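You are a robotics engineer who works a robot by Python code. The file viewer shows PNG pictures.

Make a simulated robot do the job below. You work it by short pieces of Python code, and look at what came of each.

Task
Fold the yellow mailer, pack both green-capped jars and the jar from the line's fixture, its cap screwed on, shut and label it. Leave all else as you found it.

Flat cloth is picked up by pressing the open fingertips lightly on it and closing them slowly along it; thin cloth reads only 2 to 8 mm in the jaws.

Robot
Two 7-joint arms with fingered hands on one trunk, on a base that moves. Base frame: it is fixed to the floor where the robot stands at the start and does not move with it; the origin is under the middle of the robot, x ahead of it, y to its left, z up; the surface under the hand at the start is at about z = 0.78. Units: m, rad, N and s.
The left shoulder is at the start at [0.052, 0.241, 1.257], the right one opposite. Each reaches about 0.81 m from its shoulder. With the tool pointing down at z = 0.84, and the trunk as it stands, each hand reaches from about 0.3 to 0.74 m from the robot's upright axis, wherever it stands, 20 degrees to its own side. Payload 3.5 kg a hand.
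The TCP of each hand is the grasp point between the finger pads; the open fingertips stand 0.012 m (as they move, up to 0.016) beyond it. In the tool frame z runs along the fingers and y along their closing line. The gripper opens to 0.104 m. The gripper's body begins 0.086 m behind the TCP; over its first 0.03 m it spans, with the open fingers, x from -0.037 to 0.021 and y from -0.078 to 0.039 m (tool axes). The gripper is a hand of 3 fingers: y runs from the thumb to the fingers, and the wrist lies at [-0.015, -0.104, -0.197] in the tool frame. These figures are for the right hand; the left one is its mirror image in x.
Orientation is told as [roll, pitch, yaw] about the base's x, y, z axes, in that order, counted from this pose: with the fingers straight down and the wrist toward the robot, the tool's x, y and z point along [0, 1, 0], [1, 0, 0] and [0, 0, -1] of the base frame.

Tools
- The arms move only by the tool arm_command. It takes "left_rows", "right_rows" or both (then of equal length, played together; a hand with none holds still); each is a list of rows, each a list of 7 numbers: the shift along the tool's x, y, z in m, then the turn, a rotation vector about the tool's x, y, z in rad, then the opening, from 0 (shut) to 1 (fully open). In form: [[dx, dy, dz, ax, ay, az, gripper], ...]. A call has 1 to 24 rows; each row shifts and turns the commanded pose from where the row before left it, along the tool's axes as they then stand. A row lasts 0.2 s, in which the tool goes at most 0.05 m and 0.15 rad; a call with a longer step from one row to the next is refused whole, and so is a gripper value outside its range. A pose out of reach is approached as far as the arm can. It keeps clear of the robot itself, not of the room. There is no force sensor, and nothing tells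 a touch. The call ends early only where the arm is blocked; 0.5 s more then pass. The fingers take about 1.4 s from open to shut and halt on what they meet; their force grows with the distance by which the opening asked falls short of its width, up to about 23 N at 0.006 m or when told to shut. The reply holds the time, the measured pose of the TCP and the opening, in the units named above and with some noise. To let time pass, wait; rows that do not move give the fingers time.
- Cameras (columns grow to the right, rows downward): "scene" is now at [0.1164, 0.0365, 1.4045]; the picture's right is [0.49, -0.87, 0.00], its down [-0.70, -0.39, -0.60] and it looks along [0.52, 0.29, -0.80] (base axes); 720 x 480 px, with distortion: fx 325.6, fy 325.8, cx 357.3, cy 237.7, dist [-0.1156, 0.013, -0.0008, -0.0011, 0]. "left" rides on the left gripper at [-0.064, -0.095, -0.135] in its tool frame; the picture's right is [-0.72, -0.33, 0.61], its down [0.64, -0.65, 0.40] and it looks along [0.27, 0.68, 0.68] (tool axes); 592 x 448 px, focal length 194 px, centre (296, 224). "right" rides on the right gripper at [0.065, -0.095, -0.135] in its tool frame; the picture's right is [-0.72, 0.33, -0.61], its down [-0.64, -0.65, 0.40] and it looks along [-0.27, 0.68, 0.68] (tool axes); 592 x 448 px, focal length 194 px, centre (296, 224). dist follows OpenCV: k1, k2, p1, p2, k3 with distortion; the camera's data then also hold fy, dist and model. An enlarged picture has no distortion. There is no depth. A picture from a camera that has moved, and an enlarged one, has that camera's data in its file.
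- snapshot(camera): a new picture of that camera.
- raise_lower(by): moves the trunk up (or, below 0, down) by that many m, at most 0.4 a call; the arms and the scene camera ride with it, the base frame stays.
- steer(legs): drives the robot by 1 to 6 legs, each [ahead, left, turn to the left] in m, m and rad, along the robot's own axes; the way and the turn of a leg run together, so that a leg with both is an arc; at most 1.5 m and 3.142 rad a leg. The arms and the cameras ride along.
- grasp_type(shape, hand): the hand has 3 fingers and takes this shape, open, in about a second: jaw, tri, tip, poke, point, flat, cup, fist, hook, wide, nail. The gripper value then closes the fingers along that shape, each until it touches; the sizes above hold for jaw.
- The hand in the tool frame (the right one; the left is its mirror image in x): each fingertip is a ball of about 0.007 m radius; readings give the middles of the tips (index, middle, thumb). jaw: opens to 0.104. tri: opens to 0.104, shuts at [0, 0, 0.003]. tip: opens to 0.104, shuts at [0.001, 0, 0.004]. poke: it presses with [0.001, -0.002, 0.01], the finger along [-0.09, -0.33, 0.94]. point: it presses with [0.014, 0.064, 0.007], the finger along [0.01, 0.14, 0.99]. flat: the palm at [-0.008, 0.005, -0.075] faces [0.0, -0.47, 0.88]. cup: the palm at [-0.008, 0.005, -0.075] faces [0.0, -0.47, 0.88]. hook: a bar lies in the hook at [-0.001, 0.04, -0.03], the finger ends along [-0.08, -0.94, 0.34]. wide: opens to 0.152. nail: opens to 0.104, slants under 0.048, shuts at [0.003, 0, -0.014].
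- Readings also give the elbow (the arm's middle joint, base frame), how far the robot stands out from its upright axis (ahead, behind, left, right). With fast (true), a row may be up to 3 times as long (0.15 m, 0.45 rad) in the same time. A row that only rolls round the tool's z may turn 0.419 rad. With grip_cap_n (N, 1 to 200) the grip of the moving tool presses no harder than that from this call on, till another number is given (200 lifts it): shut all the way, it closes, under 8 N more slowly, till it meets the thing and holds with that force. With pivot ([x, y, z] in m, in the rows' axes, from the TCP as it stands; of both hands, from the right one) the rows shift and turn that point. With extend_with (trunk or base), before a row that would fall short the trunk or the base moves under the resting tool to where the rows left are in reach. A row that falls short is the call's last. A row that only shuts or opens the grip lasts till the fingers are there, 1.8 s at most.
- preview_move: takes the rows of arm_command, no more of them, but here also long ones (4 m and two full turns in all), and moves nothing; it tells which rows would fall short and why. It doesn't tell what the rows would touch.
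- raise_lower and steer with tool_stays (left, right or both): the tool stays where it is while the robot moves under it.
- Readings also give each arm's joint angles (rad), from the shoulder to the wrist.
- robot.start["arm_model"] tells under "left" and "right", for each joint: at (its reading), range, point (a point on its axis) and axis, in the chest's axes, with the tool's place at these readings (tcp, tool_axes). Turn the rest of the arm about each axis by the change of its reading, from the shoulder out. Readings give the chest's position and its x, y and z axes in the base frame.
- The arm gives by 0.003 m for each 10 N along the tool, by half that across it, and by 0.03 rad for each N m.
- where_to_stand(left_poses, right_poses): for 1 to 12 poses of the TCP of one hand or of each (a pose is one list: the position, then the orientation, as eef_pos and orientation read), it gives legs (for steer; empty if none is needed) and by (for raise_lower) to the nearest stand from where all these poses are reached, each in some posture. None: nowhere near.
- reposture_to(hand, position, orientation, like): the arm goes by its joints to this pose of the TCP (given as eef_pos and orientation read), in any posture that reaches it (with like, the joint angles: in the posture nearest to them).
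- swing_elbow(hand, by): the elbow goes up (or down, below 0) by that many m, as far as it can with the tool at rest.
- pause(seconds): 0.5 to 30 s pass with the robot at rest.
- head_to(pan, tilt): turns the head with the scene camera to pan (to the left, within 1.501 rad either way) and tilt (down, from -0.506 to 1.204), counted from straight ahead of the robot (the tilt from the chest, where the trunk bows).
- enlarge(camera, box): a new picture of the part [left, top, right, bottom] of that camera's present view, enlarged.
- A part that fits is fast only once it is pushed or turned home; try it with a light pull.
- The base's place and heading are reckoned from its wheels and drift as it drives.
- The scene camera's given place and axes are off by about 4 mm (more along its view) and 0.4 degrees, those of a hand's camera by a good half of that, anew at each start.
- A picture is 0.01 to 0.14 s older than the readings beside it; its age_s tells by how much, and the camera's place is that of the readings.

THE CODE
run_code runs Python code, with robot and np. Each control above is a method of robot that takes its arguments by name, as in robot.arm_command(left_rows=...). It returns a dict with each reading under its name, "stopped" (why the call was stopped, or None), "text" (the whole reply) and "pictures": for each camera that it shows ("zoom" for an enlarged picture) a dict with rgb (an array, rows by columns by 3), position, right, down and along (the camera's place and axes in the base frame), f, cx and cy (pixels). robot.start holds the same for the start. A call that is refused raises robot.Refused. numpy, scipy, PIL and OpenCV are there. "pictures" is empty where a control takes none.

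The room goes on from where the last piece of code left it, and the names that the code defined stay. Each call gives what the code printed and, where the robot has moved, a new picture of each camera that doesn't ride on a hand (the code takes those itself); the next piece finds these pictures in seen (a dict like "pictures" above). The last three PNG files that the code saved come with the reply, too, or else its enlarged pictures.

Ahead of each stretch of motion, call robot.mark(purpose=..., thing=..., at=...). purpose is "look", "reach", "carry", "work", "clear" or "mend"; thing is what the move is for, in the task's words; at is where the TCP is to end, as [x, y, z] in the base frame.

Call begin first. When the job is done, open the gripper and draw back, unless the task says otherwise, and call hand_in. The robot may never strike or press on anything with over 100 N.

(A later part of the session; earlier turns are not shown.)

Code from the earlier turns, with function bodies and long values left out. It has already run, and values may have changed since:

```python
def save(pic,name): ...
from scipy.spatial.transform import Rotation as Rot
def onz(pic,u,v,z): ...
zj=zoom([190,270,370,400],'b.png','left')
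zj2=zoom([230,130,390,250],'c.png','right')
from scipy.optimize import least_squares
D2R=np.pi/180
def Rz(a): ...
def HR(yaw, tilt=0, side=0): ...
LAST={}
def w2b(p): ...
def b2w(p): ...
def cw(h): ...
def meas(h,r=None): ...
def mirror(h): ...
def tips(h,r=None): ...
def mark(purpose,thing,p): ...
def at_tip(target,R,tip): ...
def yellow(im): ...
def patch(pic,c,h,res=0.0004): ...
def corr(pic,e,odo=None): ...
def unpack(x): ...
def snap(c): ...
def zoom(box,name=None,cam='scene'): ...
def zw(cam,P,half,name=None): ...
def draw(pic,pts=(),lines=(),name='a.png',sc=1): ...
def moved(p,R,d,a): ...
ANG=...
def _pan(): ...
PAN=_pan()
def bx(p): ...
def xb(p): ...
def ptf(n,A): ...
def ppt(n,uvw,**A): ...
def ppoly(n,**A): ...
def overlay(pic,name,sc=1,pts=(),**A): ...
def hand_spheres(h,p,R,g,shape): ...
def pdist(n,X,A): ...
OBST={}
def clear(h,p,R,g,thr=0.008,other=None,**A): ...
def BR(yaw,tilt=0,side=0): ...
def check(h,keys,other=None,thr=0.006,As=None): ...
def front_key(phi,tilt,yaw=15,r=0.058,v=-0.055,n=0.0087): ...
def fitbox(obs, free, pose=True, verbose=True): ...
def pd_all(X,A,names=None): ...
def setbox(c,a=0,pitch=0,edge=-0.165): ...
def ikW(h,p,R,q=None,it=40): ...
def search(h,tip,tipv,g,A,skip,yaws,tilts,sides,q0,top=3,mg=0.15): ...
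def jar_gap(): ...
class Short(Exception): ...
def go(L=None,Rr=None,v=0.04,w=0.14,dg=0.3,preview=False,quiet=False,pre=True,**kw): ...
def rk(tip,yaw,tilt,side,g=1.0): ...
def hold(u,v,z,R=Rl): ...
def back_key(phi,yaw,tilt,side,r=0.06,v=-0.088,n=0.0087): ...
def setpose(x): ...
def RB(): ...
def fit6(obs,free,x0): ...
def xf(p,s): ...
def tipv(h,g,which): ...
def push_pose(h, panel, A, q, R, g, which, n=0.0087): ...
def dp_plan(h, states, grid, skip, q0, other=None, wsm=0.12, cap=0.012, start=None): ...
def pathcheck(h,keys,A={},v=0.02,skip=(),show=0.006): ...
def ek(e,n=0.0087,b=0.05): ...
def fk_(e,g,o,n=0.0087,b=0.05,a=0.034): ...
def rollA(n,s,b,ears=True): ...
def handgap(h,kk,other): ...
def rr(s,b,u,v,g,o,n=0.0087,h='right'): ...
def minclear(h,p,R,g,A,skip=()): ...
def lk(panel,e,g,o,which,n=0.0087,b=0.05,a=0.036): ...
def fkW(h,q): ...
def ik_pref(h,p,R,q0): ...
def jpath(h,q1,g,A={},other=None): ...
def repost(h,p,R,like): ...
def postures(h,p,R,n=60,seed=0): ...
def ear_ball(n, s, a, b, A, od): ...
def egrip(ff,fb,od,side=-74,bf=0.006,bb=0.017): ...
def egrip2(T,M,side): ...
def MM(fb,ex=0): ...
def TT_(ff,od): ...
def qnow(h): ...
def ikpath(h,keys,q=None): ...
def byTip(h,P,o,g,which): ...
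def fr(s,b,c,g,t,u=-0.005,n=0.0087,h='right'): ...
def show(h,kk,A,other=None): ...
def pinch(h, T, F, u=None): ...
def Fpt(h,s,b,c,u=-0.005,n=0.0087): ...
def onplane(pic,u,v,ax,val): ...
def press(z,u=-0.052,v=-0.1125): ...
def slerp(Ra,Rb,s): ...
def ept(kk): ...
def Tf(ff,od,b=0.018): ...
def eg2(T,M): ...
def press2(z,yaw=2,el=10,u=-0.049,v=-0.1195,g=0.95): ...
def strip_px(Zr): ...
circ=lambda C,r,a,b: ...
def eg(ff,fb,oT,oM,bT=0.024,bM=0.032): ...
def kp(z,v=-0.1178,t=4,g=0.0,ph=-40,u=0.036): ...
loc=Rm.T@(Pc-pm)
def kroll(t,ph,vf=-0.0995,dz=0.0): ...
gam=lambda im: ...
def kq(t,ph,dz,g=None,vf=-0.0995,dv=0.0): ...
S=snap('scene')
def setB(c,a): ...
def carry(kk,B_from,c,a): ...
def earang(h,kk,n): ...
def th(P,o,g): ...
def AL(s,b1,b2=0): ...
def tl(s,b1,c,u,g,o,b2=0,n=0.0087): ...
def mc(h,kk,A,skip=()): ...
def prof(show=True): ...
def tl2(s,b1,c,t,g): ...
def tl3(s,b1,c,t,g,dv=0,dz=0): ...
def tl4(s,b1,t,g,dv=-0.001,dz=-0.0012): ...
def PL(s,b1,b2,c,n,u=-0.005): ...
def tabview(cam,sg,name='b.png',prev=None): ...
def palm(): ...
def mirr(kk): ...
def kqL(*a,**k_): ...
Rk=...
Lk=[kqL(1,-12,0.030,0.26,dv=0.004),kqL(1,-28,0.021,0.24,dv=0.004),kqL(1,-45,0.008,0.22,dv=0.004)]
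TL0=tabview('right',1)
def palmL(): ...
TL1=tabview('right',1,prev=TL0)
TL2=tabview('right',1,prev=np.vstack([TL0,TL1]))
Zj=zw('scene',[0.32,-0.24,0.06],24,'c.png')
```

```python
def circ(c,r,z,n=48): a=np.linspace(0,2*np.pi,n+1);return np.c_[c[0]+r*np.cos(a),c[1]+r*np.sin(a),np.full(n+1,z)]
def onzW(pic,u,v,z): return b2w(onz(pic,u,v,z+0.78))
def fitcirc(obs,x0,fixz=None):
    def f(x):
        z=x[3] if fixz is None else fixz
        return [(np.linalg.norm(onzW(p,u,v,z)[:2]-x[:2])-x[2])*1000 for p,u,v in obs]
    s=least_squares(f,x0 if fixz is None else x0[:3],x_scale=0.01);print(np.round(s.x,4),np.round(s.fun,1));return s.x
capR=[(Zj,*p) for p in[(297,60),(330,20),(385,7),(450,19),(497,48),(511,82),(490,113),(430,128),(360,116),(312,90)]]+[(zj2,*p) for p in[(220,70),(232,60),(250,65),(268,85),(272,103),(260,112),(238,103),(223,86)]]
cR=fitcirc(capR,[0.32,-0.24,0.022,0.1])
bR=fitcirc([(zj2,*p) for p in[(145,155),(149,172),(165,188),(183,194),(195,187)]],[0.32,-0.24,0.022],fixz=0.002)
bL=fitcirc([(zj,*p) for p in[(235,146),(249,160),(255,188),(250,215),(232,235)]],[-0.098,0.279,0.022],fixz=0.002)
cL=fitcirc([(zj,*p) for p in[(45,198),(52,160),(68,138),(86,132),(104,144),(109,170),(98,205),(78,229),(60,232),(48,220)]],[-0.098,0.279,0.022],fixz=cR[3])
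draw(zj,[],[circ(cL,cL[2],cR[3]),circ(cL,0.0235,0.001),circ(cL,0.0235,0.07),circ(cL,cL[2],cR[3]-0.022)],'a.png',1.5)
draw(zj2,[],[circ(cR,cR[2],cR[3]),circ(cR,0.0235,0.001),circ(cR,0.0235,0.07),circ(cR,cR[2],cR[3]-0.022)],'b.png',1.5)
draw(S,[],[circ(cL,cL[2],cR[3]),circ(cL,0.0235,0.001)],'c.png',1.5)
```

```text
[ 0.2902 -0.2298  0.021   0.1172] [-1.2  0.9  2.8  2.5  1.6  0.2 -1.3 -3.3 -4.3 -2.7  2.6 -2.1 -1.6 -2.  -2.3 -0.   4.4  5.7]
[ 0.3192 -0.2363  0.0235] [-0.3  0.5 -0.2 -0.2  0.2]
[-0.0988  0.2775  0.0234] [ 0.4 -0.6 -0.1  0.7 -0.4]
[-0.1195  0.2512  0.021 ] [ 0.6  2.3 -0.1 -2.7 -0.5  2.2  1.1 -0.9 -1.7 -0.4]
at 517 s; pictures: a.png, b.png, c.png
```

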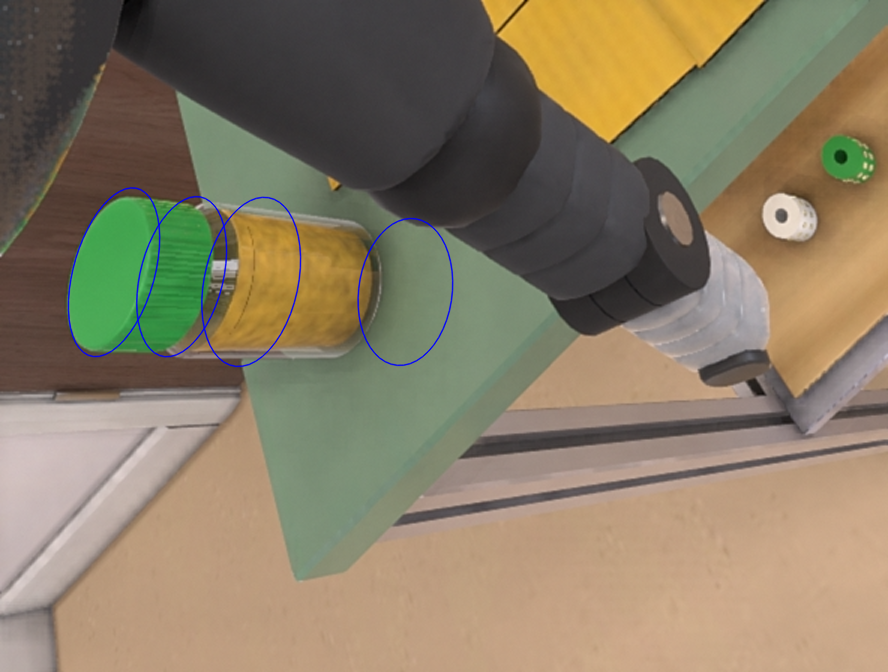

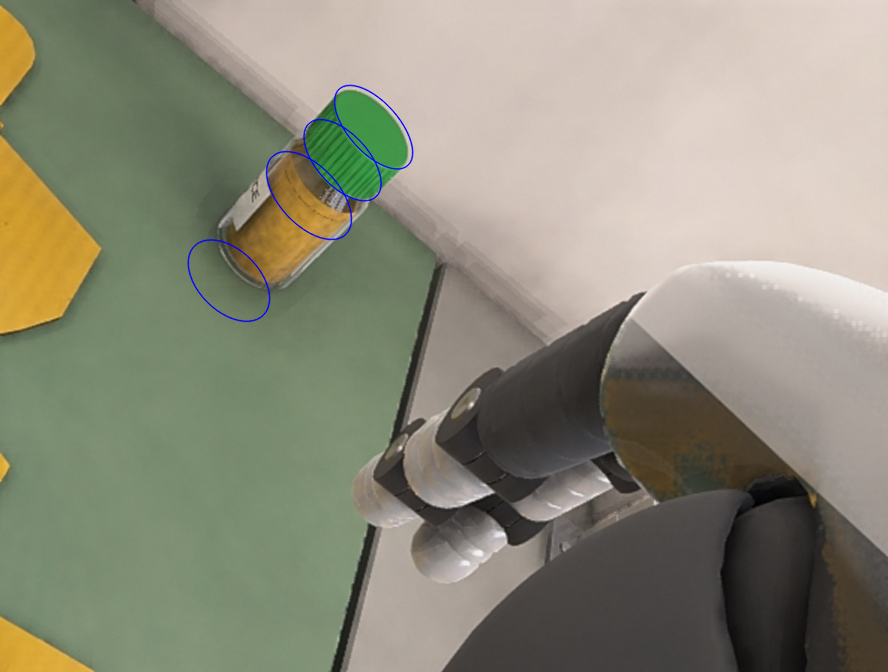

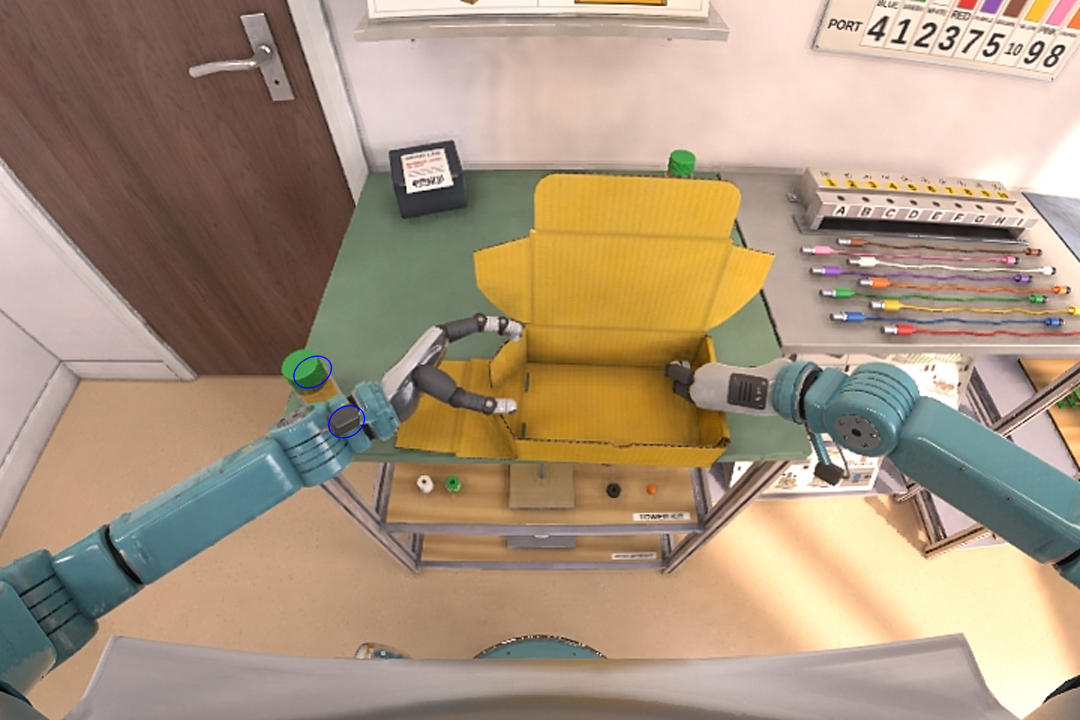

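```python
capL=[(zj,*p) for p in[(45,198),(52,160),(68,138),(86,132),(104,144),(109,170),(98,205),(78,229),(60,232),(48,220)]]
for nm,ob,b in[('L',capL,bL),('R',capR[:10],bR),('R2',capR[10:],bR)]:
    s=least_squares(lambda x:[(np.linalg.norm(onzW(p,u,v,x[1])[:2]-b[:2])-x[0])*1000 for p,u,v in ob],[0.022,0.1],x_scale=0.01);print(nm,s.x,np.round(s.fun,1))
JL=np.array([-0.0988,0.2775,0]);JR=np.array([0.3192,-0.2363,0])
OB0=dict(OBST);OBST.pop('jarL')
def place(h,v,u,side,yaw,g,dz=0.0):
    # TCP 4 mm past the jar's axis
    R=BR(yaw,0,side);return (bx([u,v,0.0012+0.0235+dz])+[0,0,-0.004],R,g)
for side in(15,25,35):
  for v in(0.055,0.062,0.068):
    for g in(0.42,0.56):
        kk=place('left',v,0.018,side,-90,g);print(side,v,g,clear('left',*kk))
```

```text
L [0.0236 0.0971] [ 0.5  2.8  0.4 -2.4 -0.1  2.6  1.  -1.5 -2.5 -0.9]
R [0.0214 0.1018] [-3.3 -3.2 -0.8  0.8  2.3  3.1  3.2  1.5 -1.2 -2.4]
R2 [0.0231 0.0982] [ 0.2 -1.3  1.4  1.1 -1.5 -2.7  0.5  2.2]
15 0.055 0.42 ['base:index3.0 8', 'stripL:thumb1.0 8', 'innerL:thumb1.0 8']
15 0.055 0.56 ['base:index3.0 8', 'stripL:thumb1.0 5', 'innerL:thumb2.0 4']
15 0.062 0.42 ['base:index3.0 8', 'earBL:thumb1.5 5', 'sideL:thumb1.0 8', 'stripL:thumb1.0 1', 'innerL:thumb1.0 1']
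15 0.062 0.56 ['base:index3.0 8', 'earBL:thumb1.8 1', 'sideL:thumb2.0 5', 'stripL:thumb1.0 -2', 'innerL:thumb2.0 -3']
15 0.068 0.42 ['base:index3.0 8', 'earFL:thumb1.2 7', 'earBL:thumb1.5 -1', 'sideL:thumb1.0 2', 'stripL:thumb1.0 -5', 'innerL:thumb1.0 -5']
15 0.068 0.56 ['base:index3.0 8', 'earFL:thumb1.2 5', 'earBL:thumb1.8 -5', 'sideL:thumb2.0 -1', 'stripL:thumb1.0 -7', 'innerL:thumb2.0 -9']
25 0.055 0.42 ['base:index3.0 7', 'stripL:thumb0.8 7', 'innerL:thumb0.8 7']
25 0.055 0.56 ['base:index3.0 7', 'stripL:thumb1.0 6', 'innerL:thumb2.0 4']
25 0.062 0.42 ['base:index3.0 7', 'earFL:thumb1.0 6', 'earBL:thumb1.8 6', 'sideL:thumb0.8 7', 'stripL:thumb1.0 1', 'innerL:thumb1.0 0']
25 0.062 0.56 ['base:index3.0 7', 'earFL:thumb1.2 4', 'earBL:thumb2.0 1', 'sideL:thumb2.0 5', 'stripL:thumb1.0 -1', 'innerL:thumb2.0 -3']
25 0.068 0.42 ['base:index3.0 7', 'earFL:thumb1.2 1', 'earBL:thumb1.8 0', 'sideL:thumb1.0 2', 'stripL:thumb1.0 -5', 'innerL:thumb1.0 -6']
25 0.068 0.56 ['base:index3.0 7', 'earFL:thumb1.2 -1', 'earBL:thumb2.0 -5', 'sideL:thumb2.0 -1', 'stripL:thumb1.0 -7', 'innerL:thumb2.0 -9']
35 0.055 0.42 ['base:index3.0 6', 'stripL:thumb0.8 6', 'innerL:thumb0.8 6']
35 0.055 0.56 ['base:index3.0 6', 'stripL:thumb0.8 5', 'innerL:thumb2.0 4']
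35 0.062 0.42 ['base:index3.0 6', 'earFL:thumb1.0 4', 'earBL:thumb2.0 7', 'sideL:thumb0.8 6', 'stripL:thumb0.8 -1', 'innerL:thumb0.8 -1']
35 0.062 0.56 ['base:index3.0 6', 'earFL:thumb1.2 1', 'earBL:thumb2.0 2', 'sideL:thumb0.8 5', 'stripL:thumb0.8 -2', 'innerL:thumb2.0 -3']
35 0.068 0.42 ['base:index3.0 6', 'earFL:thumb1.0 -2', 'earBL:thumb2.0 1', 'sideL:thumb0.8 0', 'stripL:thumb0.8 -7', 'innerL:thumb0.8 -7']
35 0.068 0.56 ['base:index3.0 6', 'earFL:thumb1.2 -5', 'earBL:thumb2.0 -4', 'sideL:thumb0.8 -1', 'stripL:thumb0.8 -8', 'innerL:thumb2.0 -9']
at 517 s; pictures: none, as the robot has not moved
```

```python
JH=0.099;JRAD=0.0235
def jarframe(p,axis):  # pose of jar: bottom centre p, axis toward cap
    return np.array(p,float),np.array(axis,float)
def pickpose(h,J,yaw,alpha,tilt,g,zg=0.046,deep=0.004):
    m=mirror(h);R=HR(yaw,tilt,alpha*m);d=R[:,2].copy();d[2]=0;d/=np.linalg.norm(d)
    return (np.array(J)+[0,0,zg]+d*deep,R,g)
def held(h,kk,J,ax=(0,0,1)):  # jar in tool frame
    return kk[1].T@(np.array(J)-kk[0]),kk[1].T@np.array(ax,float)
def placepose(h,hj,v,ub,roll,g,dz=0.0,yaw=0):
    # jar along box u, bottom at ub, cap toward me; roll: hand leans to the box's middle
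    m=mirror(h);pj,aj=hj
    y=np.array([0,1.,0]);y=y-aj*(aj@y);y/=np.linalg.norm(y);A=np.c_[aj,y,np.cross(aj,y)]
    a2=Rz(yaw*D2R)@np.array([-1.,0,0]);y2=Rz(yaw*D2R)@np.array([0,m*np.cos(roll*D2R),-np.sin(roll*D2R)]);B=RB()@np.c_[a2,y2,np.cross(a2,y2)]
    R=B@A.T;return (bx([ub,v,0.0012+JRAD+dz])-R@pj,R,g)
q0=qnow('left');print(np.round(q0,2))
up=[(bx([0.02,0.116,0.075]),BR(-88,2,32),0.4),(bx([-0.01,0.13,0.125]),BR(-75,4,10),0.55)]
for yaw in(-20,0,20,40):
    kp=pickpose('left',JL,yaw,65,0,0.8);hj=held('left',kp,JL);kpl=placepose('left',hj,0.066,0.062,15,0.42)
    pre=(kp[0]-kp[1][:,2]*0.06,kp[1],0.8)
    path=up+[(up[-1][0]*(1-s)+(pre[0]+[0,0,0.06])*s,slerp(up[-1][1],pre[1],s),0.8) for s in np.linspace(0.1,1,10)]+[pre,kp]
    lift=(kp[0]+[0,0,0.07],kp[1],0.4);over=(kpl[0]+[0,0,0.09],kpl[1],0.4)
    path+=[(lift[0]*(1-s)+over[0]*s,slerp(lift[1],over[1],s),0.4) for s in np.linspace(0,1,11)]+[kpl]
    q=q0.copy();Q=[q];mm=9;ee=0
    for kk in path:
        q,e,m=ikW('left',kk[0],kk[1],q,it=40);Q.append(q);mm=min(mm,m);ee=max(ee,e)
    Q=np.array(Q);print(yaw,'margin %.2f err %.4f travel'%(mm,ee),np.round(np.abs(np.diff(Q,axis=0)).sum(0),1),'pick',np.round(Q[14],2),'place',np.round(Q[-1],2),'rot',round(Rot.from_matrix(kp[1].T@kpl[1]).magnitude()/D2R))
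print(np.round(xb(kpl[0]),4),clear('left',*kpl),clear('left',kpl[0],kpl[1],0.56))
```

```text
[ 0.74  0.52 -1.08  1.84 -2.63  0.71  2.41]
-20 margin 0.00 err 0.0516 travel [2.4 2.8 2.9 2.1 5.3 2.7 3.3] pick [ 0.96  1.07 -1.47  1.21 -0.13  0.96  2.3 ] place [ 2.   -0.18 -2.57  1.63  0.59 -0.24  0.94] rot 119
0 margin 0.00 err 0.0369 travel [3.2 3.3 3.8 1.4 4.7 2.6 3.5] pick [ 0.52  1.2  -1.05  1.55  0.    0.52  2.22] place [ 1.93 -0.07 -2.47  1.63  0.84 -0.33  0.54] rot 131
20 margin 0.00 err 0.0108 travel [3.1 1.7 5.3 1.1 2.2 2.8 1.2] pick [ 0.28 -0.26  0.93  1.83 -2.19  1.54  3.  ] place [ 0.92  0.21 -1.16  1.63 -2.49  1.23  2.51] rot 144
40 margin 0.00 err 0.1160 travel [3.5 1.6 5.5 1.6 1.8 2.7 1.2] pick [ 0.18 -0.4   0.92  2.02 -2.28  1.22  3.  ] place [ 0.92  0.21 -1.16  1.63 -2.49  1.23  2.51] rot 158
[0.016  0.067  0.0208] ['base:index3.0 -0', 'innerL:thumb2.0 5', 'table:index3.0 2'] ['base:index3.0 -2', 'earBL:thumb2.0 3', 'sideL:thumb2.0 7', 'stripL:thumb1.2 6', 'innerL:thumb3.0 -1', 'table:index3.0 0']
at 517 s; pictures: none, as the robot has not moved
```

```python
for yaw in(0,15,35):
    kp=pickpose('left',JL,yaw,68,0,0.8,deep=0.0);print(yaw,postures('left',kp[0],kp[1],n=30)[:5])
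kp=pickpose('left',JL,5,68,0,0.8,deep=0.0);hj=held('left',kp,JL)
for roll,v in[(8,0.061),(10,0.063),(12,0.065)]:
    kpl=placepose('left',hj,v,0.062,roll,0.42);print(roll,v,clear('left',*kpl),clear('left',kpl[0],kpl[1],0.54))
print(postures('left',kpl[0]+[0,0,0.09],kpl[1],n=30)[:6])
```

```text
0 [(np.float64(0.16), np.float64(0.94), array([ 0.05,  0.64,  0.06,  1.5 ,  1.93, -0.98, -0.17])), (np.float64(0.23), np.float64(0.31), array([ 0.15,  0.99, -0.43,  1.5 ,  2.55, -0.67, -0.49])), (np.float64(0.25), np.float64(0.55), array([ 0.27,  1.1 , -0.68,  1.5 , -0.31,  0.61,  2.45])), (np.float64(0.28), np.float64(0.8), array([ 0.52,  1.18, -1.06,  1.5 ,  0.05,  0.59,  2.2 ])), (np.float64(0.31), np.float64(0.85), array([ 1.01,  1.22, -1.72,  1.5 ,  0.5 ,  0.65,  1.88]))]
15 [(np.float64(0.17), np.float64(0.79), array([-0.15,  0.68,  0.04,  1.72,  1.91, -0.57, -0.04])), (np.float64(0.24), np.float64(0.61), array([-0.05,  1.04, -0.38,  1.72, -0.26,  0.28,  2.39])), (np.float64(0.27), np.float64(0.79), array([ 0.17,  1.2 , -0.76,  1.72,  0.54,  0.31,  1.72])), (np.float64(0.29), np.float64(0.47), array([ 0.31,  1.24, -0.95,  1.72, -2.39, -0.36, -1.59])), (np.float64(0.3), np.float64(0.79), array([ 0.5 ,  1.27, -1.19,  1.72,  0.93,  0.41,  1.43]))]
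35 [(np.float64(0.16), np.float64(0.57), array([-0.3 ,  0.57,  0.03,  1.95,  1.  , -0.22,  0.84])), (np.float64(0.18), np.float64(0.12), array([-0.3 ,  0.71, -0.08,  1.94, -2.74,  0.12, -1.6 ])), (np.float64(0.18), np.float64(0.57), array([-0.3 ,  0.7 , -0.07,  1.95,  0.45, -0.12,  1.48])), (np.float64(0.19), np.float64(0.57), array([-0.29,  0.77, -0.13,  1.95, -0.17, -0.11,  2.15])), (np.float64(0.2), np.float64(0.21), array([-0.28,  0.81, -0.17,  1.94,  2.65,  0.12, -0.64]))]
8 0.061 ['base:index3.0 7', 'innerL:thumb2.0 8'] ['base:index3.0 6', 'earBL:thumb2.0 6', 'stripL:thumb1.2 6', 'innerL:thumb2.0 3']
10 0.063 ['base:index3.0 6', 'innerL:thumb2.0 6'] ['base:index3.0 5', 'earBL:thumb2.0 5', 'stripL:thumb1.5 6', 'innerL:thumb2.0 2', 'table:index3.0 7']
12 0.065 ['base:index3.0 5', 'innerL:thumb2.0 5', 'table:index3.0 7'] ['base:index3.0 4', 'earBL:thumb2.0 4', 'stripL:thumb1.5 5', 'innerL:thumb2.0 1', 'table:index3.0 6']
[(np.float64(0.17), np.float64(0.2), array([ 0.74, -0.08, -0.63,  1.75, -2.67,  1.71,  2.22])), (np.float64(0.18), np.float64(0.37), array([ 0.83,  0.02, -0.75,  1.75,  0.6 , -1.63, -0.8 ])), (np.float64(0.23), np.float64(0.42), array([ 1.06,  0.21, -1.06,  1.75, -2.31,  1.42,  2.58])), (np.float64(0.24), np.float64(0.63), array([ 1.11,  0.23, -1.11,  1.75,  0.87, -1.38, -0.52])), (np.float64(0.38), np.float64(0.71), array([ 1.65,  0.31, -1.75,  1.75,  1.18, -0.89, -0.2 ])), (np.float64(0.49), np.float64(0.29), array([ 2.08,  0.1 , -2.28,  1.75,  1.37, -0.41,  0.04]))]
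at 517 s; pictures: none, as the robot has not moved
```

```python
for roll,v in[(-12,-0.061),(-18,-0.063),(-24,-0.065)]:
    kpl=placepose('left',hj,v,0.062,roll,0.42);print(roll,v,clear('left',*kpl),clear('left',kpl[0],kpl[1],0.54))
kpl=placepose('left',hj,-0.063,0.062,-18,0.42)
print(postures('left',kpl[0]+[0,0,0.09],kpl[1],n=30)[:6])
print(postures('left',kpl[0],kpl[1],n=30)[:6])
print([ (j['range']) for j in robot.start['arm_model']['left']['joints']] if 'joints' in robot.start['arm_model']['left'] else robot.start['arm_model']['left'])
```

```text
-12 -0.061 ['base:thumb3.0 8', 'earFR:index1.0 8', 'stripR:middle1.0 4', 'innerR:index1.0 3'] ['base:thumb3.0 6', 'earFR:index1.0 6', 'earBR:middle1.2 7', 'sideR:index1.0 7', 'stripR:middle1.0 2', 'innerR:index1.0 -0']
-18 -0.063 ['base:thumb3.0 5', 'stripR:index1.0 6', 'innerR:index1.0 5', 'table:thumb3.0 7'] ['base:thumb3.0 3', 'earBR:index2.0 7', 'stripR:index1.0 3', 'innerR:index2.0 2', 'table:thumb3.0 5']
-24 -0.065 ['base:thumb3.0 2', 'front:cam2.0 -1', 'innerR:index2.0 7', 'table:thumb3.0 4'] ['base:thumb3.0 -0', 'front:cam2.0 -1', 'earBR:index3.0 7', 'stripR:index1.0 6', 'innerR:index3.0 2', 'table:thumb3.0 2']
[(np.float64(0.15), np.float64(0.21), array([ 0.62, -0.19, -0.62,  1.59, -2.48,  1.18,  2.19])), (np.float64(0.17), np.float64(0.36), array([ 0.75, -0.04, -0.81,  1.59,  0.77, -1.04, -0.78])), (np.float64(0.2), np.float64(0.42), array([ 0.94,  0.1 , -1.08,  1.59, -2.26,  0.85,  2.58])), (np.float64(0.22), np.float64(0.54), array([ 1.03,  0.14, -1.19,  1.59,  0.91, -0.77, -0.47])), (np.float64(0.36), np.float64(0.56), array([ 1.59,  0.16, -1.89,  1.59,  0.76, -0.29,  0.34])), (np.float64(0.38), np.float64(0.27), array([ 1.68,  0.13, -1.99,  1.59, -2.59,  0.23, -2.5 ]))]
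[(np.float64(0.14), np.float64(0.25), array([ 0.55, -0.15, -0.66,  1.39, -2.4 ,  0.94,  2.  ])), (np.float64(0.15), np.float64(0.4), array([ 0.69, -0.  , -0.92,  1.39,  0.86, -0.78, -0.93])), (np.float64(0.17), np.float64(0.47), array([ 0.81,  0.07, -1.1 ,  1.39, -2.22,  0.67,  2.35])), (np.float64(0.2), np.float64(0.53), array([ 0.98,  0.13, -1.34,  1.39,  0.97, -0.51, -0.59])), (np.float64(0.26), np.float64(0.55), array([ 1.22,  0.15, -1.69,  1.39,  0.9 , -0.29, -0.19])), (np.float64(0.29), np.float64(0.51), array([ 1.39,  0.11, -1.92,  1.39,  0.53, -0.17,  0.39]))]
{'at': [-0.4852, 0.74107, 0.31433, 2.50577, 0.562, -1.28299, 0.43895], 'range': [[-1.15192, 2.96706], [-0.40143, 2.56563], [-2.56563, 2.56563], [0.03491, 2.51327], [-2.86234, 2.86234], [-2.00713, 2.00713], [-3.00197, 3.00197]], 'point': [[0.02, 0.1735, 0.0], [0.02, 0.2405, 0.0], [-0.0111, 0.3016, -0.0591], [-0.0568, 0.4507, -0.2043], [0.0333, 0.4311, -0.1883], [0.1913, 0.354, -0.118], [0.2281, 0.354, -0.1588]], 'axis': [[0.0, -1.0, 0.0], [0.8846, 0.0, -0.4664], [0.3441, -0.675, 0.6526], [-0.0259, -0.7016, -0.7121], [-0.8343, 0.4076, -0.3713], [-0.3154, -0.9052, -0.285], [-0.6704, 0.0, 0.742]], 'slides': [False, False, False, False, False, False, False], 'tcp': [0.3128, 0.3389, -0.3052], 'tool_axes': [[0.0, 1.0, 0.0], [0.996, 0.0, 0.0889], [0.0889, 0.0, -0.996]]}
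at 517 s; pictures: none, as the robot has not moved
```

```python
def jpath(h,qa,qb,pts,gs,n):
    # orientation from the straight joint path, position along the polyline pts (smoothed)
    pts=np.array(pts);d=np.r_[0,np.cumsum(np.linalg.norm(np.diff(pts,axis=0),axis=1))];d/=d[-1];out=[]
    from scipy.interpolate import PchipInterpolator
    f=PchipInterpolator(d,pts,axis=0)
    for s in np.linspace(0,1,n+1)[1:]:
        out.append((f(s),fkW(h,qa+(qb-qa)*s)[1],float(np.interp(s,np.linspace(0,1,len(gs)),gs))))
    return out
def simpath(h,keys,q=None,verbose=False):
    q=qnow(h) if q is None else q;Q=[q];mm=9;ee=0
    for kk in keys:
        q,e,m=ikW(h,kk[0],kk[1],q,it=40);Q.append(q);mm=min(mm,m);ee=max(ee,e)
        if verbose:print(np.round(kk[0],3),np.round(q,2),'%.4f %.2f'%(e,m))
    Q=np.array(Q);print('margin %.2f err %.4f maxstep %.2f'%(mm,ee,np.abs(np.diff(Q,axis=0)).max()),'end',np.round(Q[-1],2));return Q[-1]
kp=pickpose('left',JL,5,70,0,0.8,deep=0.0);hj=held('left',kp,JL)
up=[(bx([0.022,0.116,0.072]),BR(-88,2,36),0.4),(bx([0.0,0.125,0.115]),BR(-82,4,24),0.5)]
qa=simpath('left',up)
above=(kp[0]+[0,0,0.085],kp[1],0.8)
qb,e,m=ikW('left',above[0],above[1],np.array([0.35,1.15,-0.8,1.6,-0.2,0.5,2.35]),it=60);print(np.round(qb,2),e,m)
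P=jpath('left',qa,qb,[up[-1][0],[-0.10,0.12,0.145],[-0.105,0.22,0.152],above[0]],[0.5,0.7,0.8],14)
P[-1]=above
simpath('left',up+P+[kp],verbose=True)
OBST['jarL']=(list(JL),list(JL+[0,0,0.085]),0.0235-0.012)
pathcheck('left',up+P+[kp],v=0.02)
go(up+P+[kp],None,preview=True,v=0.04,w=0.149);
```

```text
margin 0.40 err 0.0000 maxstep 0.31 end [ 0.69  0.39 -0.7   2.03 -2.34  1.31  2.48]
[ 0.41  1.39 -0.88  1.81  0.21  0.42  2.22] 1.0001549804552978e-15 0.7015927091035761
[-0.063  0.022  0.073] [ 0.66  0.44 -0.85  1.95 -2.46  1.02  2.32] 0.0000 0.40
[-0.084  0.032  0.116] [ 0.69  0.39 -0.7   2.03 -2.34  1.31  2.48] 0.0000 0.48
[-0.088  0.049  0.124] [ 0.73  0.46 -0.65  1.97 -2.08  1.3   2.42] 0.0000 0.54
[-0.092  0.066  0.131] [ 0.78  0.54 -0.66  1.9  -1.83  1.27  2.38] 0.0000 0.62
[-0.095  0.083  0.137] [ 0.83  0.63 -0.69  1.81 -1.58  1.22  2.33] 0.0000 0.67
[-0.098  0.1    0.141] [ 0.88  0.71 -0.75  1.72 -1.35  1.18  2.28] 0.0000 0.72
[-0.1    0.118  0.145] [ 0.91  0.78 -0.83  1.64 -1.13  1.15  2.23] 0.0000 0.77
[-0.101  0.136  0.147] [ 0.93  0.84 -0.9   1.57 -0.93  1.12  2.19] 0.0000 0.81
[-0.102  0.154  0.149] [ 0.94  0.91 -0.98  1.52 -0.75  1.09  2.17] 0.0000 0.83
[-0.104  0.172  0.15 ] [ 0.94  0.98 -1.05  1.51 -0.57  1.05  2.16] 0.0000 0.84
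[-0.104  0.191  0.151] [ 0.93  1.06 -1.12  1.52 -0.41  0.99  2.16] 0.0000 0.85
[-0.105  0.209  0.152] [ 0.92  1.14 -1.19  1.55 -0.25  0.91  2.16] 0.0000 0.84
[-0.105  0.226  0.152] [ 0.9   1.22 -1.25  1.61 -0.1   0.81  2.16] 0.0000 0.84
[-0.104  0.244  0.147] [ 0.88  1.3  -1.29  1.67  0.05  0.7   2.15] 0.0000 0.84
[-0.102  0.261  0.14 ] [ 0.84  1.37 -1.31  1.74  0.21  0.58  2.12] 0.0000 0.77
[-0.099  0.278  0.131] [ 0.77  1.42 -1.3   1.81  0.41  0.44  2.05] 0.0000 0.70
[-0.099  0.278  0.046] [ 0.68  1.23 -1.34  1.55  0.47  0.57  1.88] 0.0000 0.96
margin 0.40 err 0.0000 maxstep 0.31 end [ 0.68  1.23 -1.34  1.55  0.47  0.57  1.88]
min clearance 11 sideL:thumb3.0
34 rows; every row is in reach
at 517 s; pictures: scene
```

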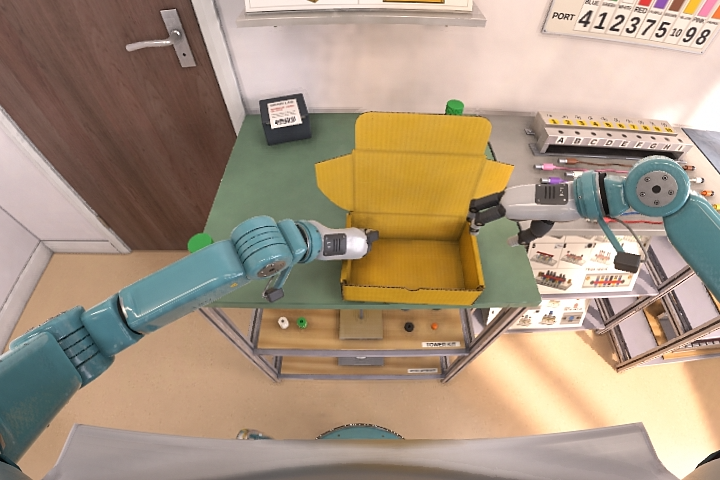

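```python
def dense(h,keys,start=None):
    cur=cw(h) if start is None else start;out=[cur]
    for kk in keys:
        n=max(2,int(np.linalg.norm(kk[0]-cur[0])/0.002),int(Rot.from_matrix(cur[1].T@kk[1]).magnitude()/0.01))
        for s in np.linspace(0,1,n+1)[1:]: out.append((cur[0]+s*(kk[0]-cur[0]),slerp(cur[1],kk[1],s),cur[2]+s*(kk[2]-cur[2])))
        cur=kk
    return out
def flow(h,keys,v=0.04,w=0.14,dg=0.15,n=None,start=None,ease=True):
    D=dense(h,keys,start)
    ds=[max(np.linalg.norm(b[0]-a[0])/v,Rot.from_matrix(a[1].T@b[1]).magnitude()/w,abs(b[2]-a[2])/dg,1e-9) for a,b in zip(D,D[1:])]
    s=np.r_[0,np.cumsum(ds)];T=s[-1]
    m=max(1,int(np.ceil(T+(1 if ease and T>3 else 0)))) if n is None else n
    wts=np.ones(m)
    if ease and m>3: wts[0]=wts[-1]=0.5
    t=np.cumsum(wts)/wts.sum()*T;out=[]
    for x in t:
        i=min(np.searchsorted(s,x-1e-9),len(D)-1);i=max(i,1);f=np.clip((x-s[i-1])/(s[i]-s[i-1]),0,1);a,b=D[i-1],D[i]
        out.append((a[0]+f*(b[0]-a[0]),slerp(a[1],b[1],f),a[2]+f*(b[2]-a[2])))
    return out
def run(L=None,Rr=None,**kw): return go(L,Rr,v=0.0495,w=0.149,dg=1,**kw)
F=flow('left',up+P,v=0.035);print(len(F))
mark('reach','green-capped jar',kp[0])
run(F)
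Lc=snap('left');draw(Lc,[],[circ(JL,0.0235,0.001),circ(JL,0.0215,JH)],'a.png',1.5)
Zj=zw('scene',JL+[0,0,0.05],45);draw(Zj,[],[circ(JL,0.0235,0.001),circ(JL,0.0215,JH)],'b.png',1)
```

```text
21
left W [-0.0993  0.2782  0.1303] err mm [-0.5  0.7 -0.7] rot err [ 0.005 -0.002 -0.   ] open 0.085 q [-0.04  1.21 -0.27  1.81 -0.44  0.45  2.74]
at 522 s; pictures: scene, a.png, b.png
```

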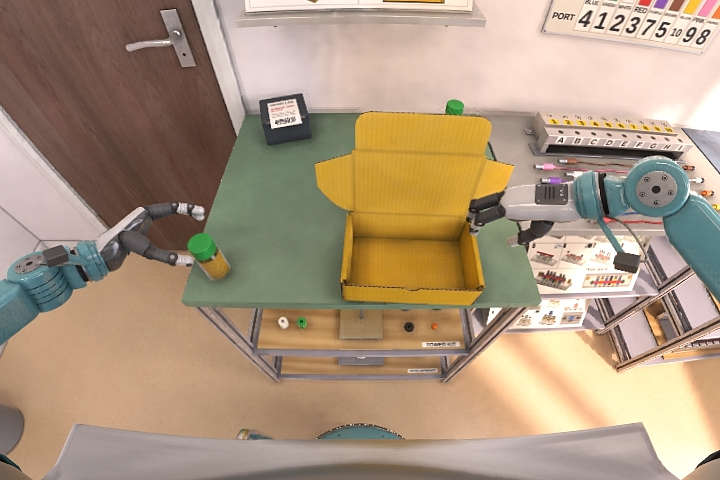

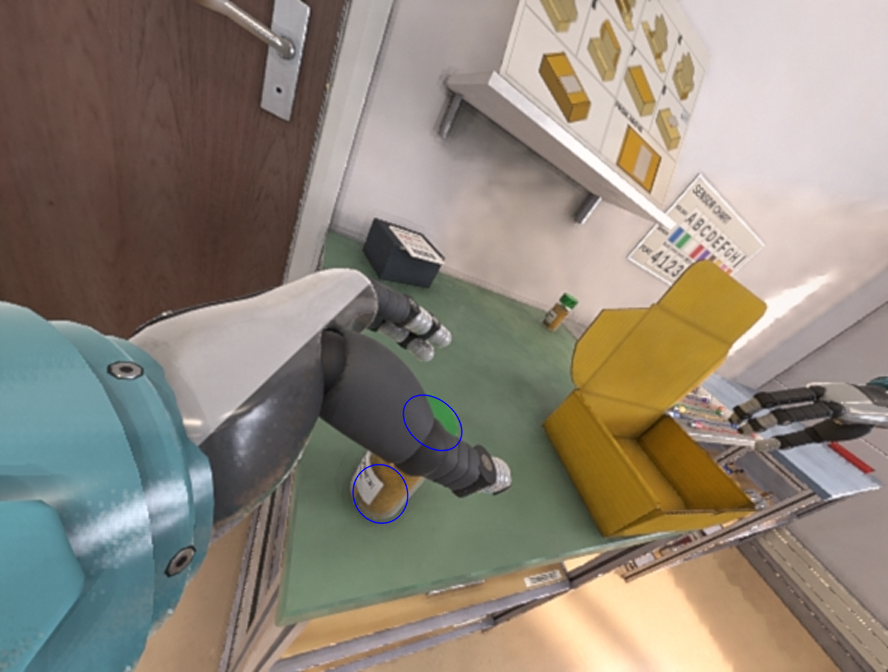

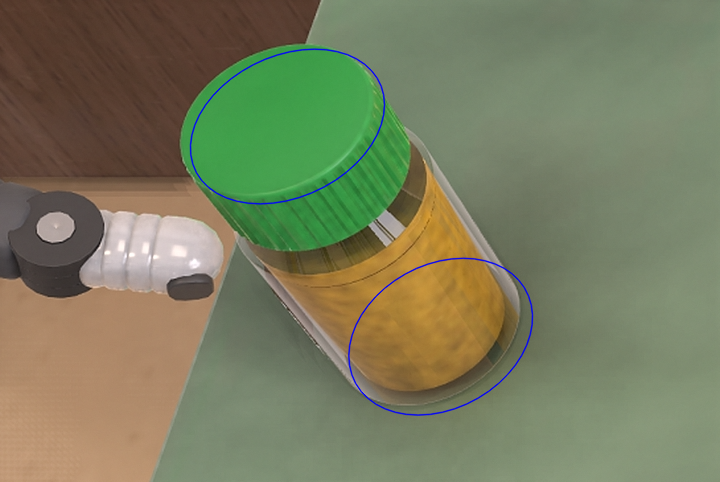

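```python
JL=np.array([-0.098,0.2788,0])
kp=pickpose('left',JL,5,70,0,0.66,deep=0.0)
F=flow('left',[(kp[0]+[0,0,0.03],kp[1],0.78),kp],v=0.028)
run(F+[(kp[0],kp[1],0.5),(kp[0],kp[1],0.0)],quiet=False)
print(LAST['left_fingertips'],np.round(tips('left'),4))
Zj=zw('scene',JL+[0,0,0.05],45);draw(Zj,[],[circ(JL,0.0235,0.001),circ(JL,0.0215,JH)],'b.png',1)
```

```text
left W [-0.0995  0.2789  0.0458] err mm [-1.5  0.1 -0.2] rot err [ 0.005 -0.003 -0.002] open 0.0411 q [ 0.07  0.99 -0.39  1.54 -0.5   0.58  2.58]
[[-0.0058, 0.0277, 0.0047], [0.0105, 0.0288, 0.0047], [0.0002, -0.0272, 0.0028]] [[-0.0713  0.2749  0.0497]
 [-0.0707  0.2806  0.0344]
 [-0.1264  0.2741  0.0446]]
at 525 s; pictures: scene, b.png
```

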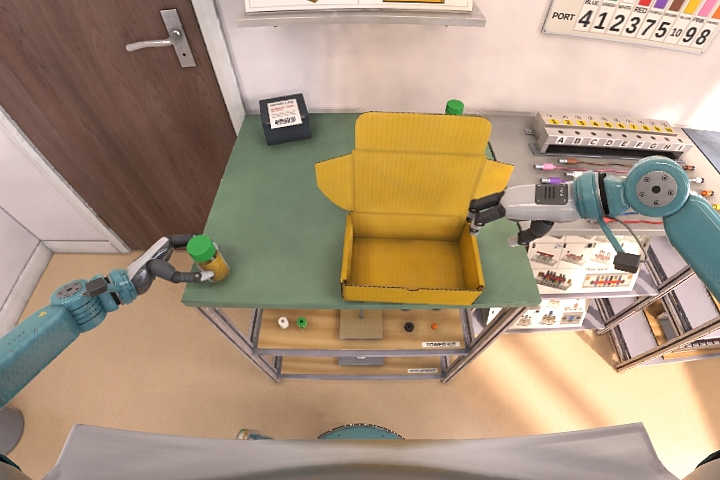

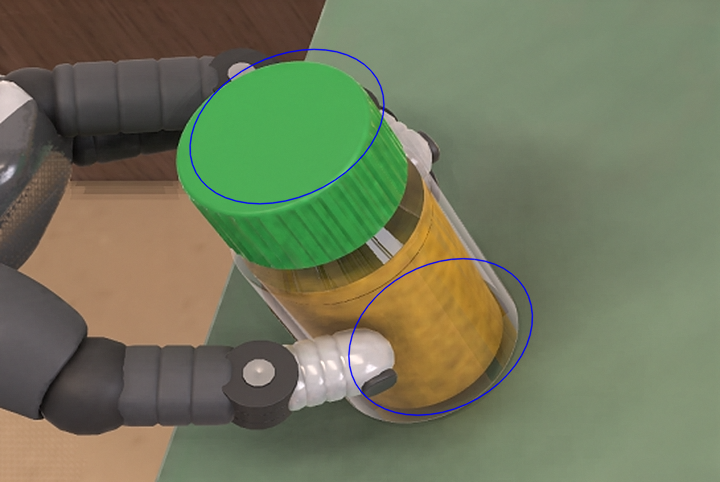

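```python
OBST.pop('jarL',None);JRAD=0.0228
pm,Rm=meas('left');Jc=np.r_[tips('left')[[0,1]].mean(0)[:2]*0.5+tips('left')[2][:2]*0.5,0]+Rm[:,2]*[1,1,0]*-0.0025
hj=held('left',(pm,Rm),Jc);print(Jc,hj)
kpl=placepose('left',hj,0.061,0.062,8,0.0,dz=0.001)
lift=(cw('left')[0]+[0,0,0.085],cw('left')[1],0.0);over=(kpl[0]+[-0.012,0,0.115],kpl[1],0.0)
qa=simpath('left',[lift])
qb,e,m=ikW('left',over[0],over[1],np.array([1.11,0.3,-1.11,1.75,0.87,-1.38,-0.52]),it=60);print(np.round(qb,2),e,m)
def jarclear(p,R,hj,A={},L=JH,r=0.0235):
    P=np.array([p+R@(hj[0]+hj[1]*t) for t in np.linspace(r*0.5,L-r*0.5,7)]);best=(P[:,2].min()-r,'table')
    for n in PAN: best=min(best,((pdist(n,P,A)-r*1.12).min(),n))
    return round(best[0]*1000),best[1]
for s in np.linspace(0,1,11):
    p,R,_=fkW('left',qa+(qb-qa)*s);print(np.round(p,3),'axis',np.round(R@hj[1],2),jarclear(p,R,hj),minclear('left',p,R,0.42,{})[0].round(3),round(handgap('left',(p,R,0.42),cw('right'))*1000))
```

```text
[-0.0989  0.2782  0.    ] (array([0.0427, 0.0004, 0.0166]), array([-0.9381,  0.003 , -0.3465]))
margin 0.58 err 0.0000 maxstep 0.46 end [ 0.17  1.33 -0.57  1.81 -0.04  0.42  2.42]
[ 1.24  0.3  -1.2   1.82  1.01 -1.29 -0.4 ] 1.973519909658493e-16 0.6978503305573129
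[-0.098  0.279  0.131] axis [0.   0.01 1.  ] (73, 'table') 0.11 437
[-0.06   0.266  0.126] axis [-0.14 -0.1   0.98] (69, 'table') 0.11 423
[-0.028  0.246  0.118] axis [-0.23 -0.23  0.95] (63, 'table') 0.101 408
[-0.003  0.219  0.11 ] axis [-0.27 -0.37  0.89] (56, 'table') 0.091 388
[0.013 0.184 0.103] axis [-0.31 -0.49  0.81] (51, 'table') 0.082 362
[0.018 0.142 0.099] axis [-0.38 -0.59  0.71] (16, 'dustL') 0.067 321
[0.012 0.097 0.099] axis [-0.49 -0.65  0.58] (-19, 'dustL') 0.026 281
[-0.003  0.054  0.104] axis [-0.65 -0.63  0.43] (-25, 'dustL') -0.011 226
[-0.026  0.016  0.113] axis [-0.82 -0.51  0.27] (-23, 'dustL') -0.009 164
[-0.054 -0.013  0.126] axis [-0.95 -0.28  0.11] (-10, 'lid') 0.019 112
[-0.083 -0.032  0.142] axis [-1.    0.05  0.  ] (18, 'lid') 0.057 79
at 525 s; pictures: none, as the robot has not moved
```

```python
qb,e,m=ikW('left',over[0],over[1],np.array([1.1,0.25,-1.1,1.75,-2.25,1.4,2.55]),it=60);print(np.round(qb,2),e,m)
lift=(cw('left')[0]+[0,0,0.045],cw('left')[1],0.0);over=(kpl[0]+[-0.014,0,0.095],kpl[1],0.0)
qa=simpath('left',[lift])
P=jpath('left',qa,qb,[lift[0],[-0.105,0.225,0.135],[-0.11,0.08,0.15],[-0.10,0.0,0.14],over[0]],[0,0],16);P[-1]=over
mid=(kpl[0]+[-0.008,-0.002,0.05],kpl[1],0.0)
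simpath('left',[lift]+P+[mid,kpl])
for kk in [lift]+P[::2]+[over,mid,kpl]:print(np.round(kk[0],3),jarclear(kk[0],kk[1],hj),np.round(minclear('left',kk[0],kk[1],0.4,{})[0]*1000),round(handgap('left',(kk[0],kk[1],0.42),cw('right'))*1000))
F=flow('left',[lift]+P,v=0.035);print(len(F));run(F,preview=True);
```

```text
[ 1.1   0.24 -1.04  1.82 -2.22  1.41  2.65] 3.701843736578925e-16 0.3547478531672308
margin 0.61 err 0.0000 maxstep 0.39 end [ 0.18  1.22 -0.61  1.69 -0.11  0.46  2.4 ]
margin 0.15 err 0.0000 maxstep 0.41 end [ 0.98  0.26 -1.19  1.61 -2.3   1.11  2.53]
[-0.098  0.279  0.091] (33, 'table') 70.0 443
[-0.101  0.264  0.108] (51, 'table') 89.0 424
[-0.105  0.231  0.133] (77, 'table') 118.0 381
[-0.107  0.193  0.141] (86, 'table') 123.0 335
[-0.109  0.15   0.146] (93, 'dustL') 88.0 287
[-0.11   0.107  0.149] (65, 'sideL') 69.0 240
[-0.11   0.064  0.15 ] (38, 'stripL') 69.0 191
[-0.104  0.022  0.144] (29, 'innerL') 59.0 140
[-0.094 -0.016  0.133] (29, 'lid') 50.0 97
[-0.085 -0.032  0.122] (18, 'lid') 46.0 81
[-0.079 -0.034  0.077] (6, 'back') 17.0 84
[-0.071 -0.032  0.027] (-5, 'back') 8.0 96
20
20 rows; every row is in reach
at 525 s; pictures: scene
```

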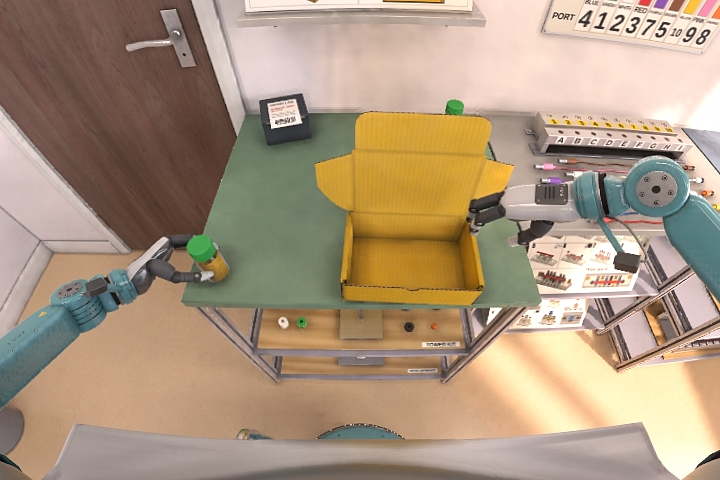

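```python
mark('carry','green-capped jar',kpl[0])
run(F)
def jarlines(p,R,hj,L=JH,r=JRAD):
    b=p+R@hj[0];a=R@hj[1];e1=np.cross(a,[0.3,0.5,0.8]);e1/=np.linalg.norm(e1);e2=np.cross(a,e1);t=np.linspace(0,2*np.pi,41)[:,None]
    return [b+a*z+rr_*(np.cos(t)*e1+np.sin(t)*e2) for z,rr_ in[(0,r),(L-0.03,r),(L,0.0213)]]
Z=zoom([290,170,500,310]);draw(Z,[],jarlines(*meas('left'),hj)+[np.vstack([q,q[:1]]) for q in(ppoly(n) for n in('base','front','back'))],'a.png',1.5)
Rc=zw('right',meas('left')[0],70);draw(Rc,[],jarlines(*meas('left'),hj),'b.png',1.3)
```

```text
left W [-0.0844 -0.0325  0.1209] err mm [ 0.8 -0.5 -1.1] rot err [ 0.    -0.006 -0.001] open 0.0384 q [ 1.25  0.32 -1.28  1.81 -2.14  1.21  2.76]
at 530 s; pictures: scene, a.png, b.png
```

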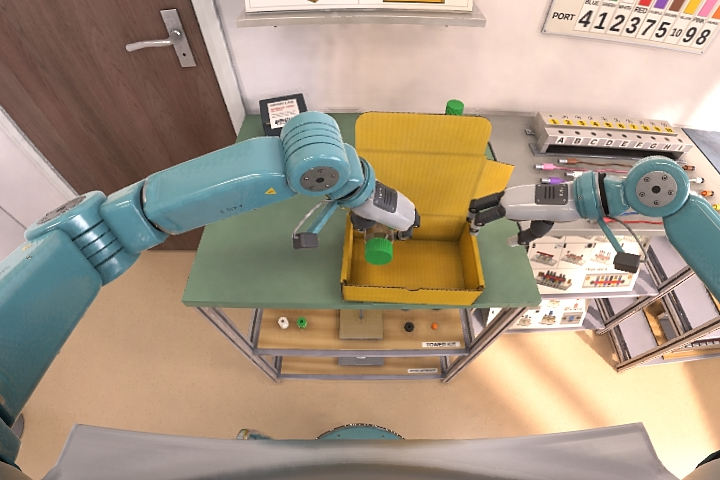

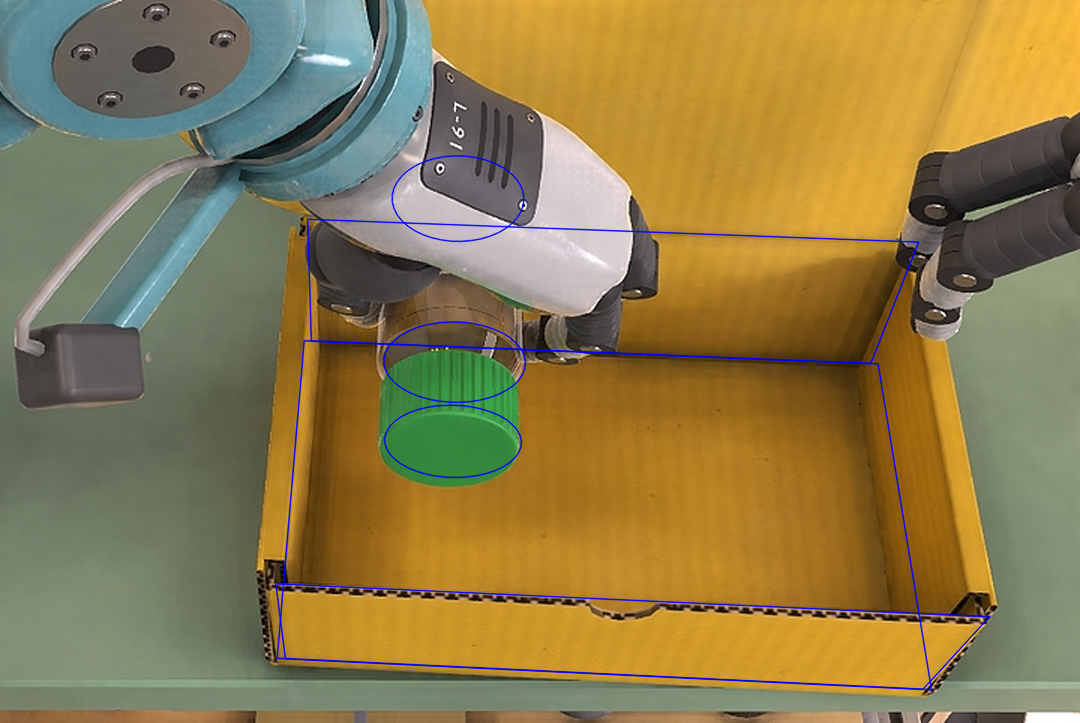

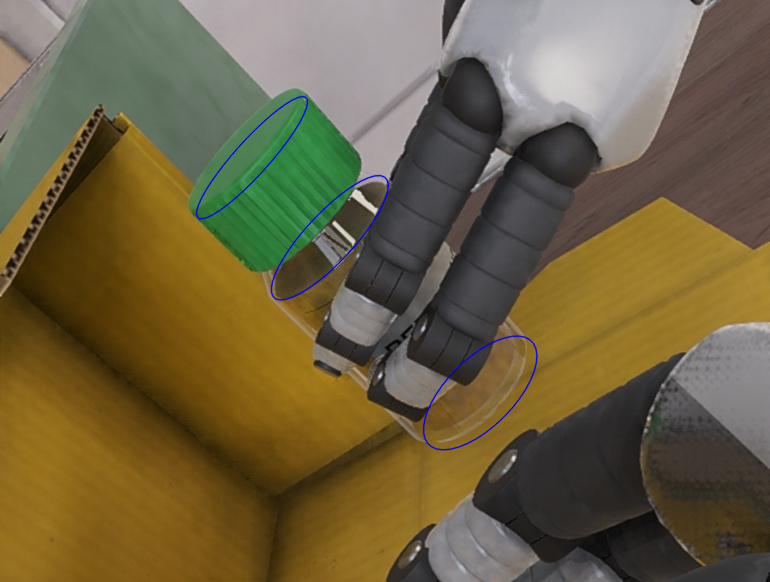

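```python
Za=zw('scene',meas('left')[0]+[-0.015,0,0],34,'a.png')
Zb=zoom([170,190,370,320],'b.png')
Lc=zw('left',meas('left')[0],90,'c.png')
```

```text
at 530 s; pictures: a.png, b.png, c.png
```

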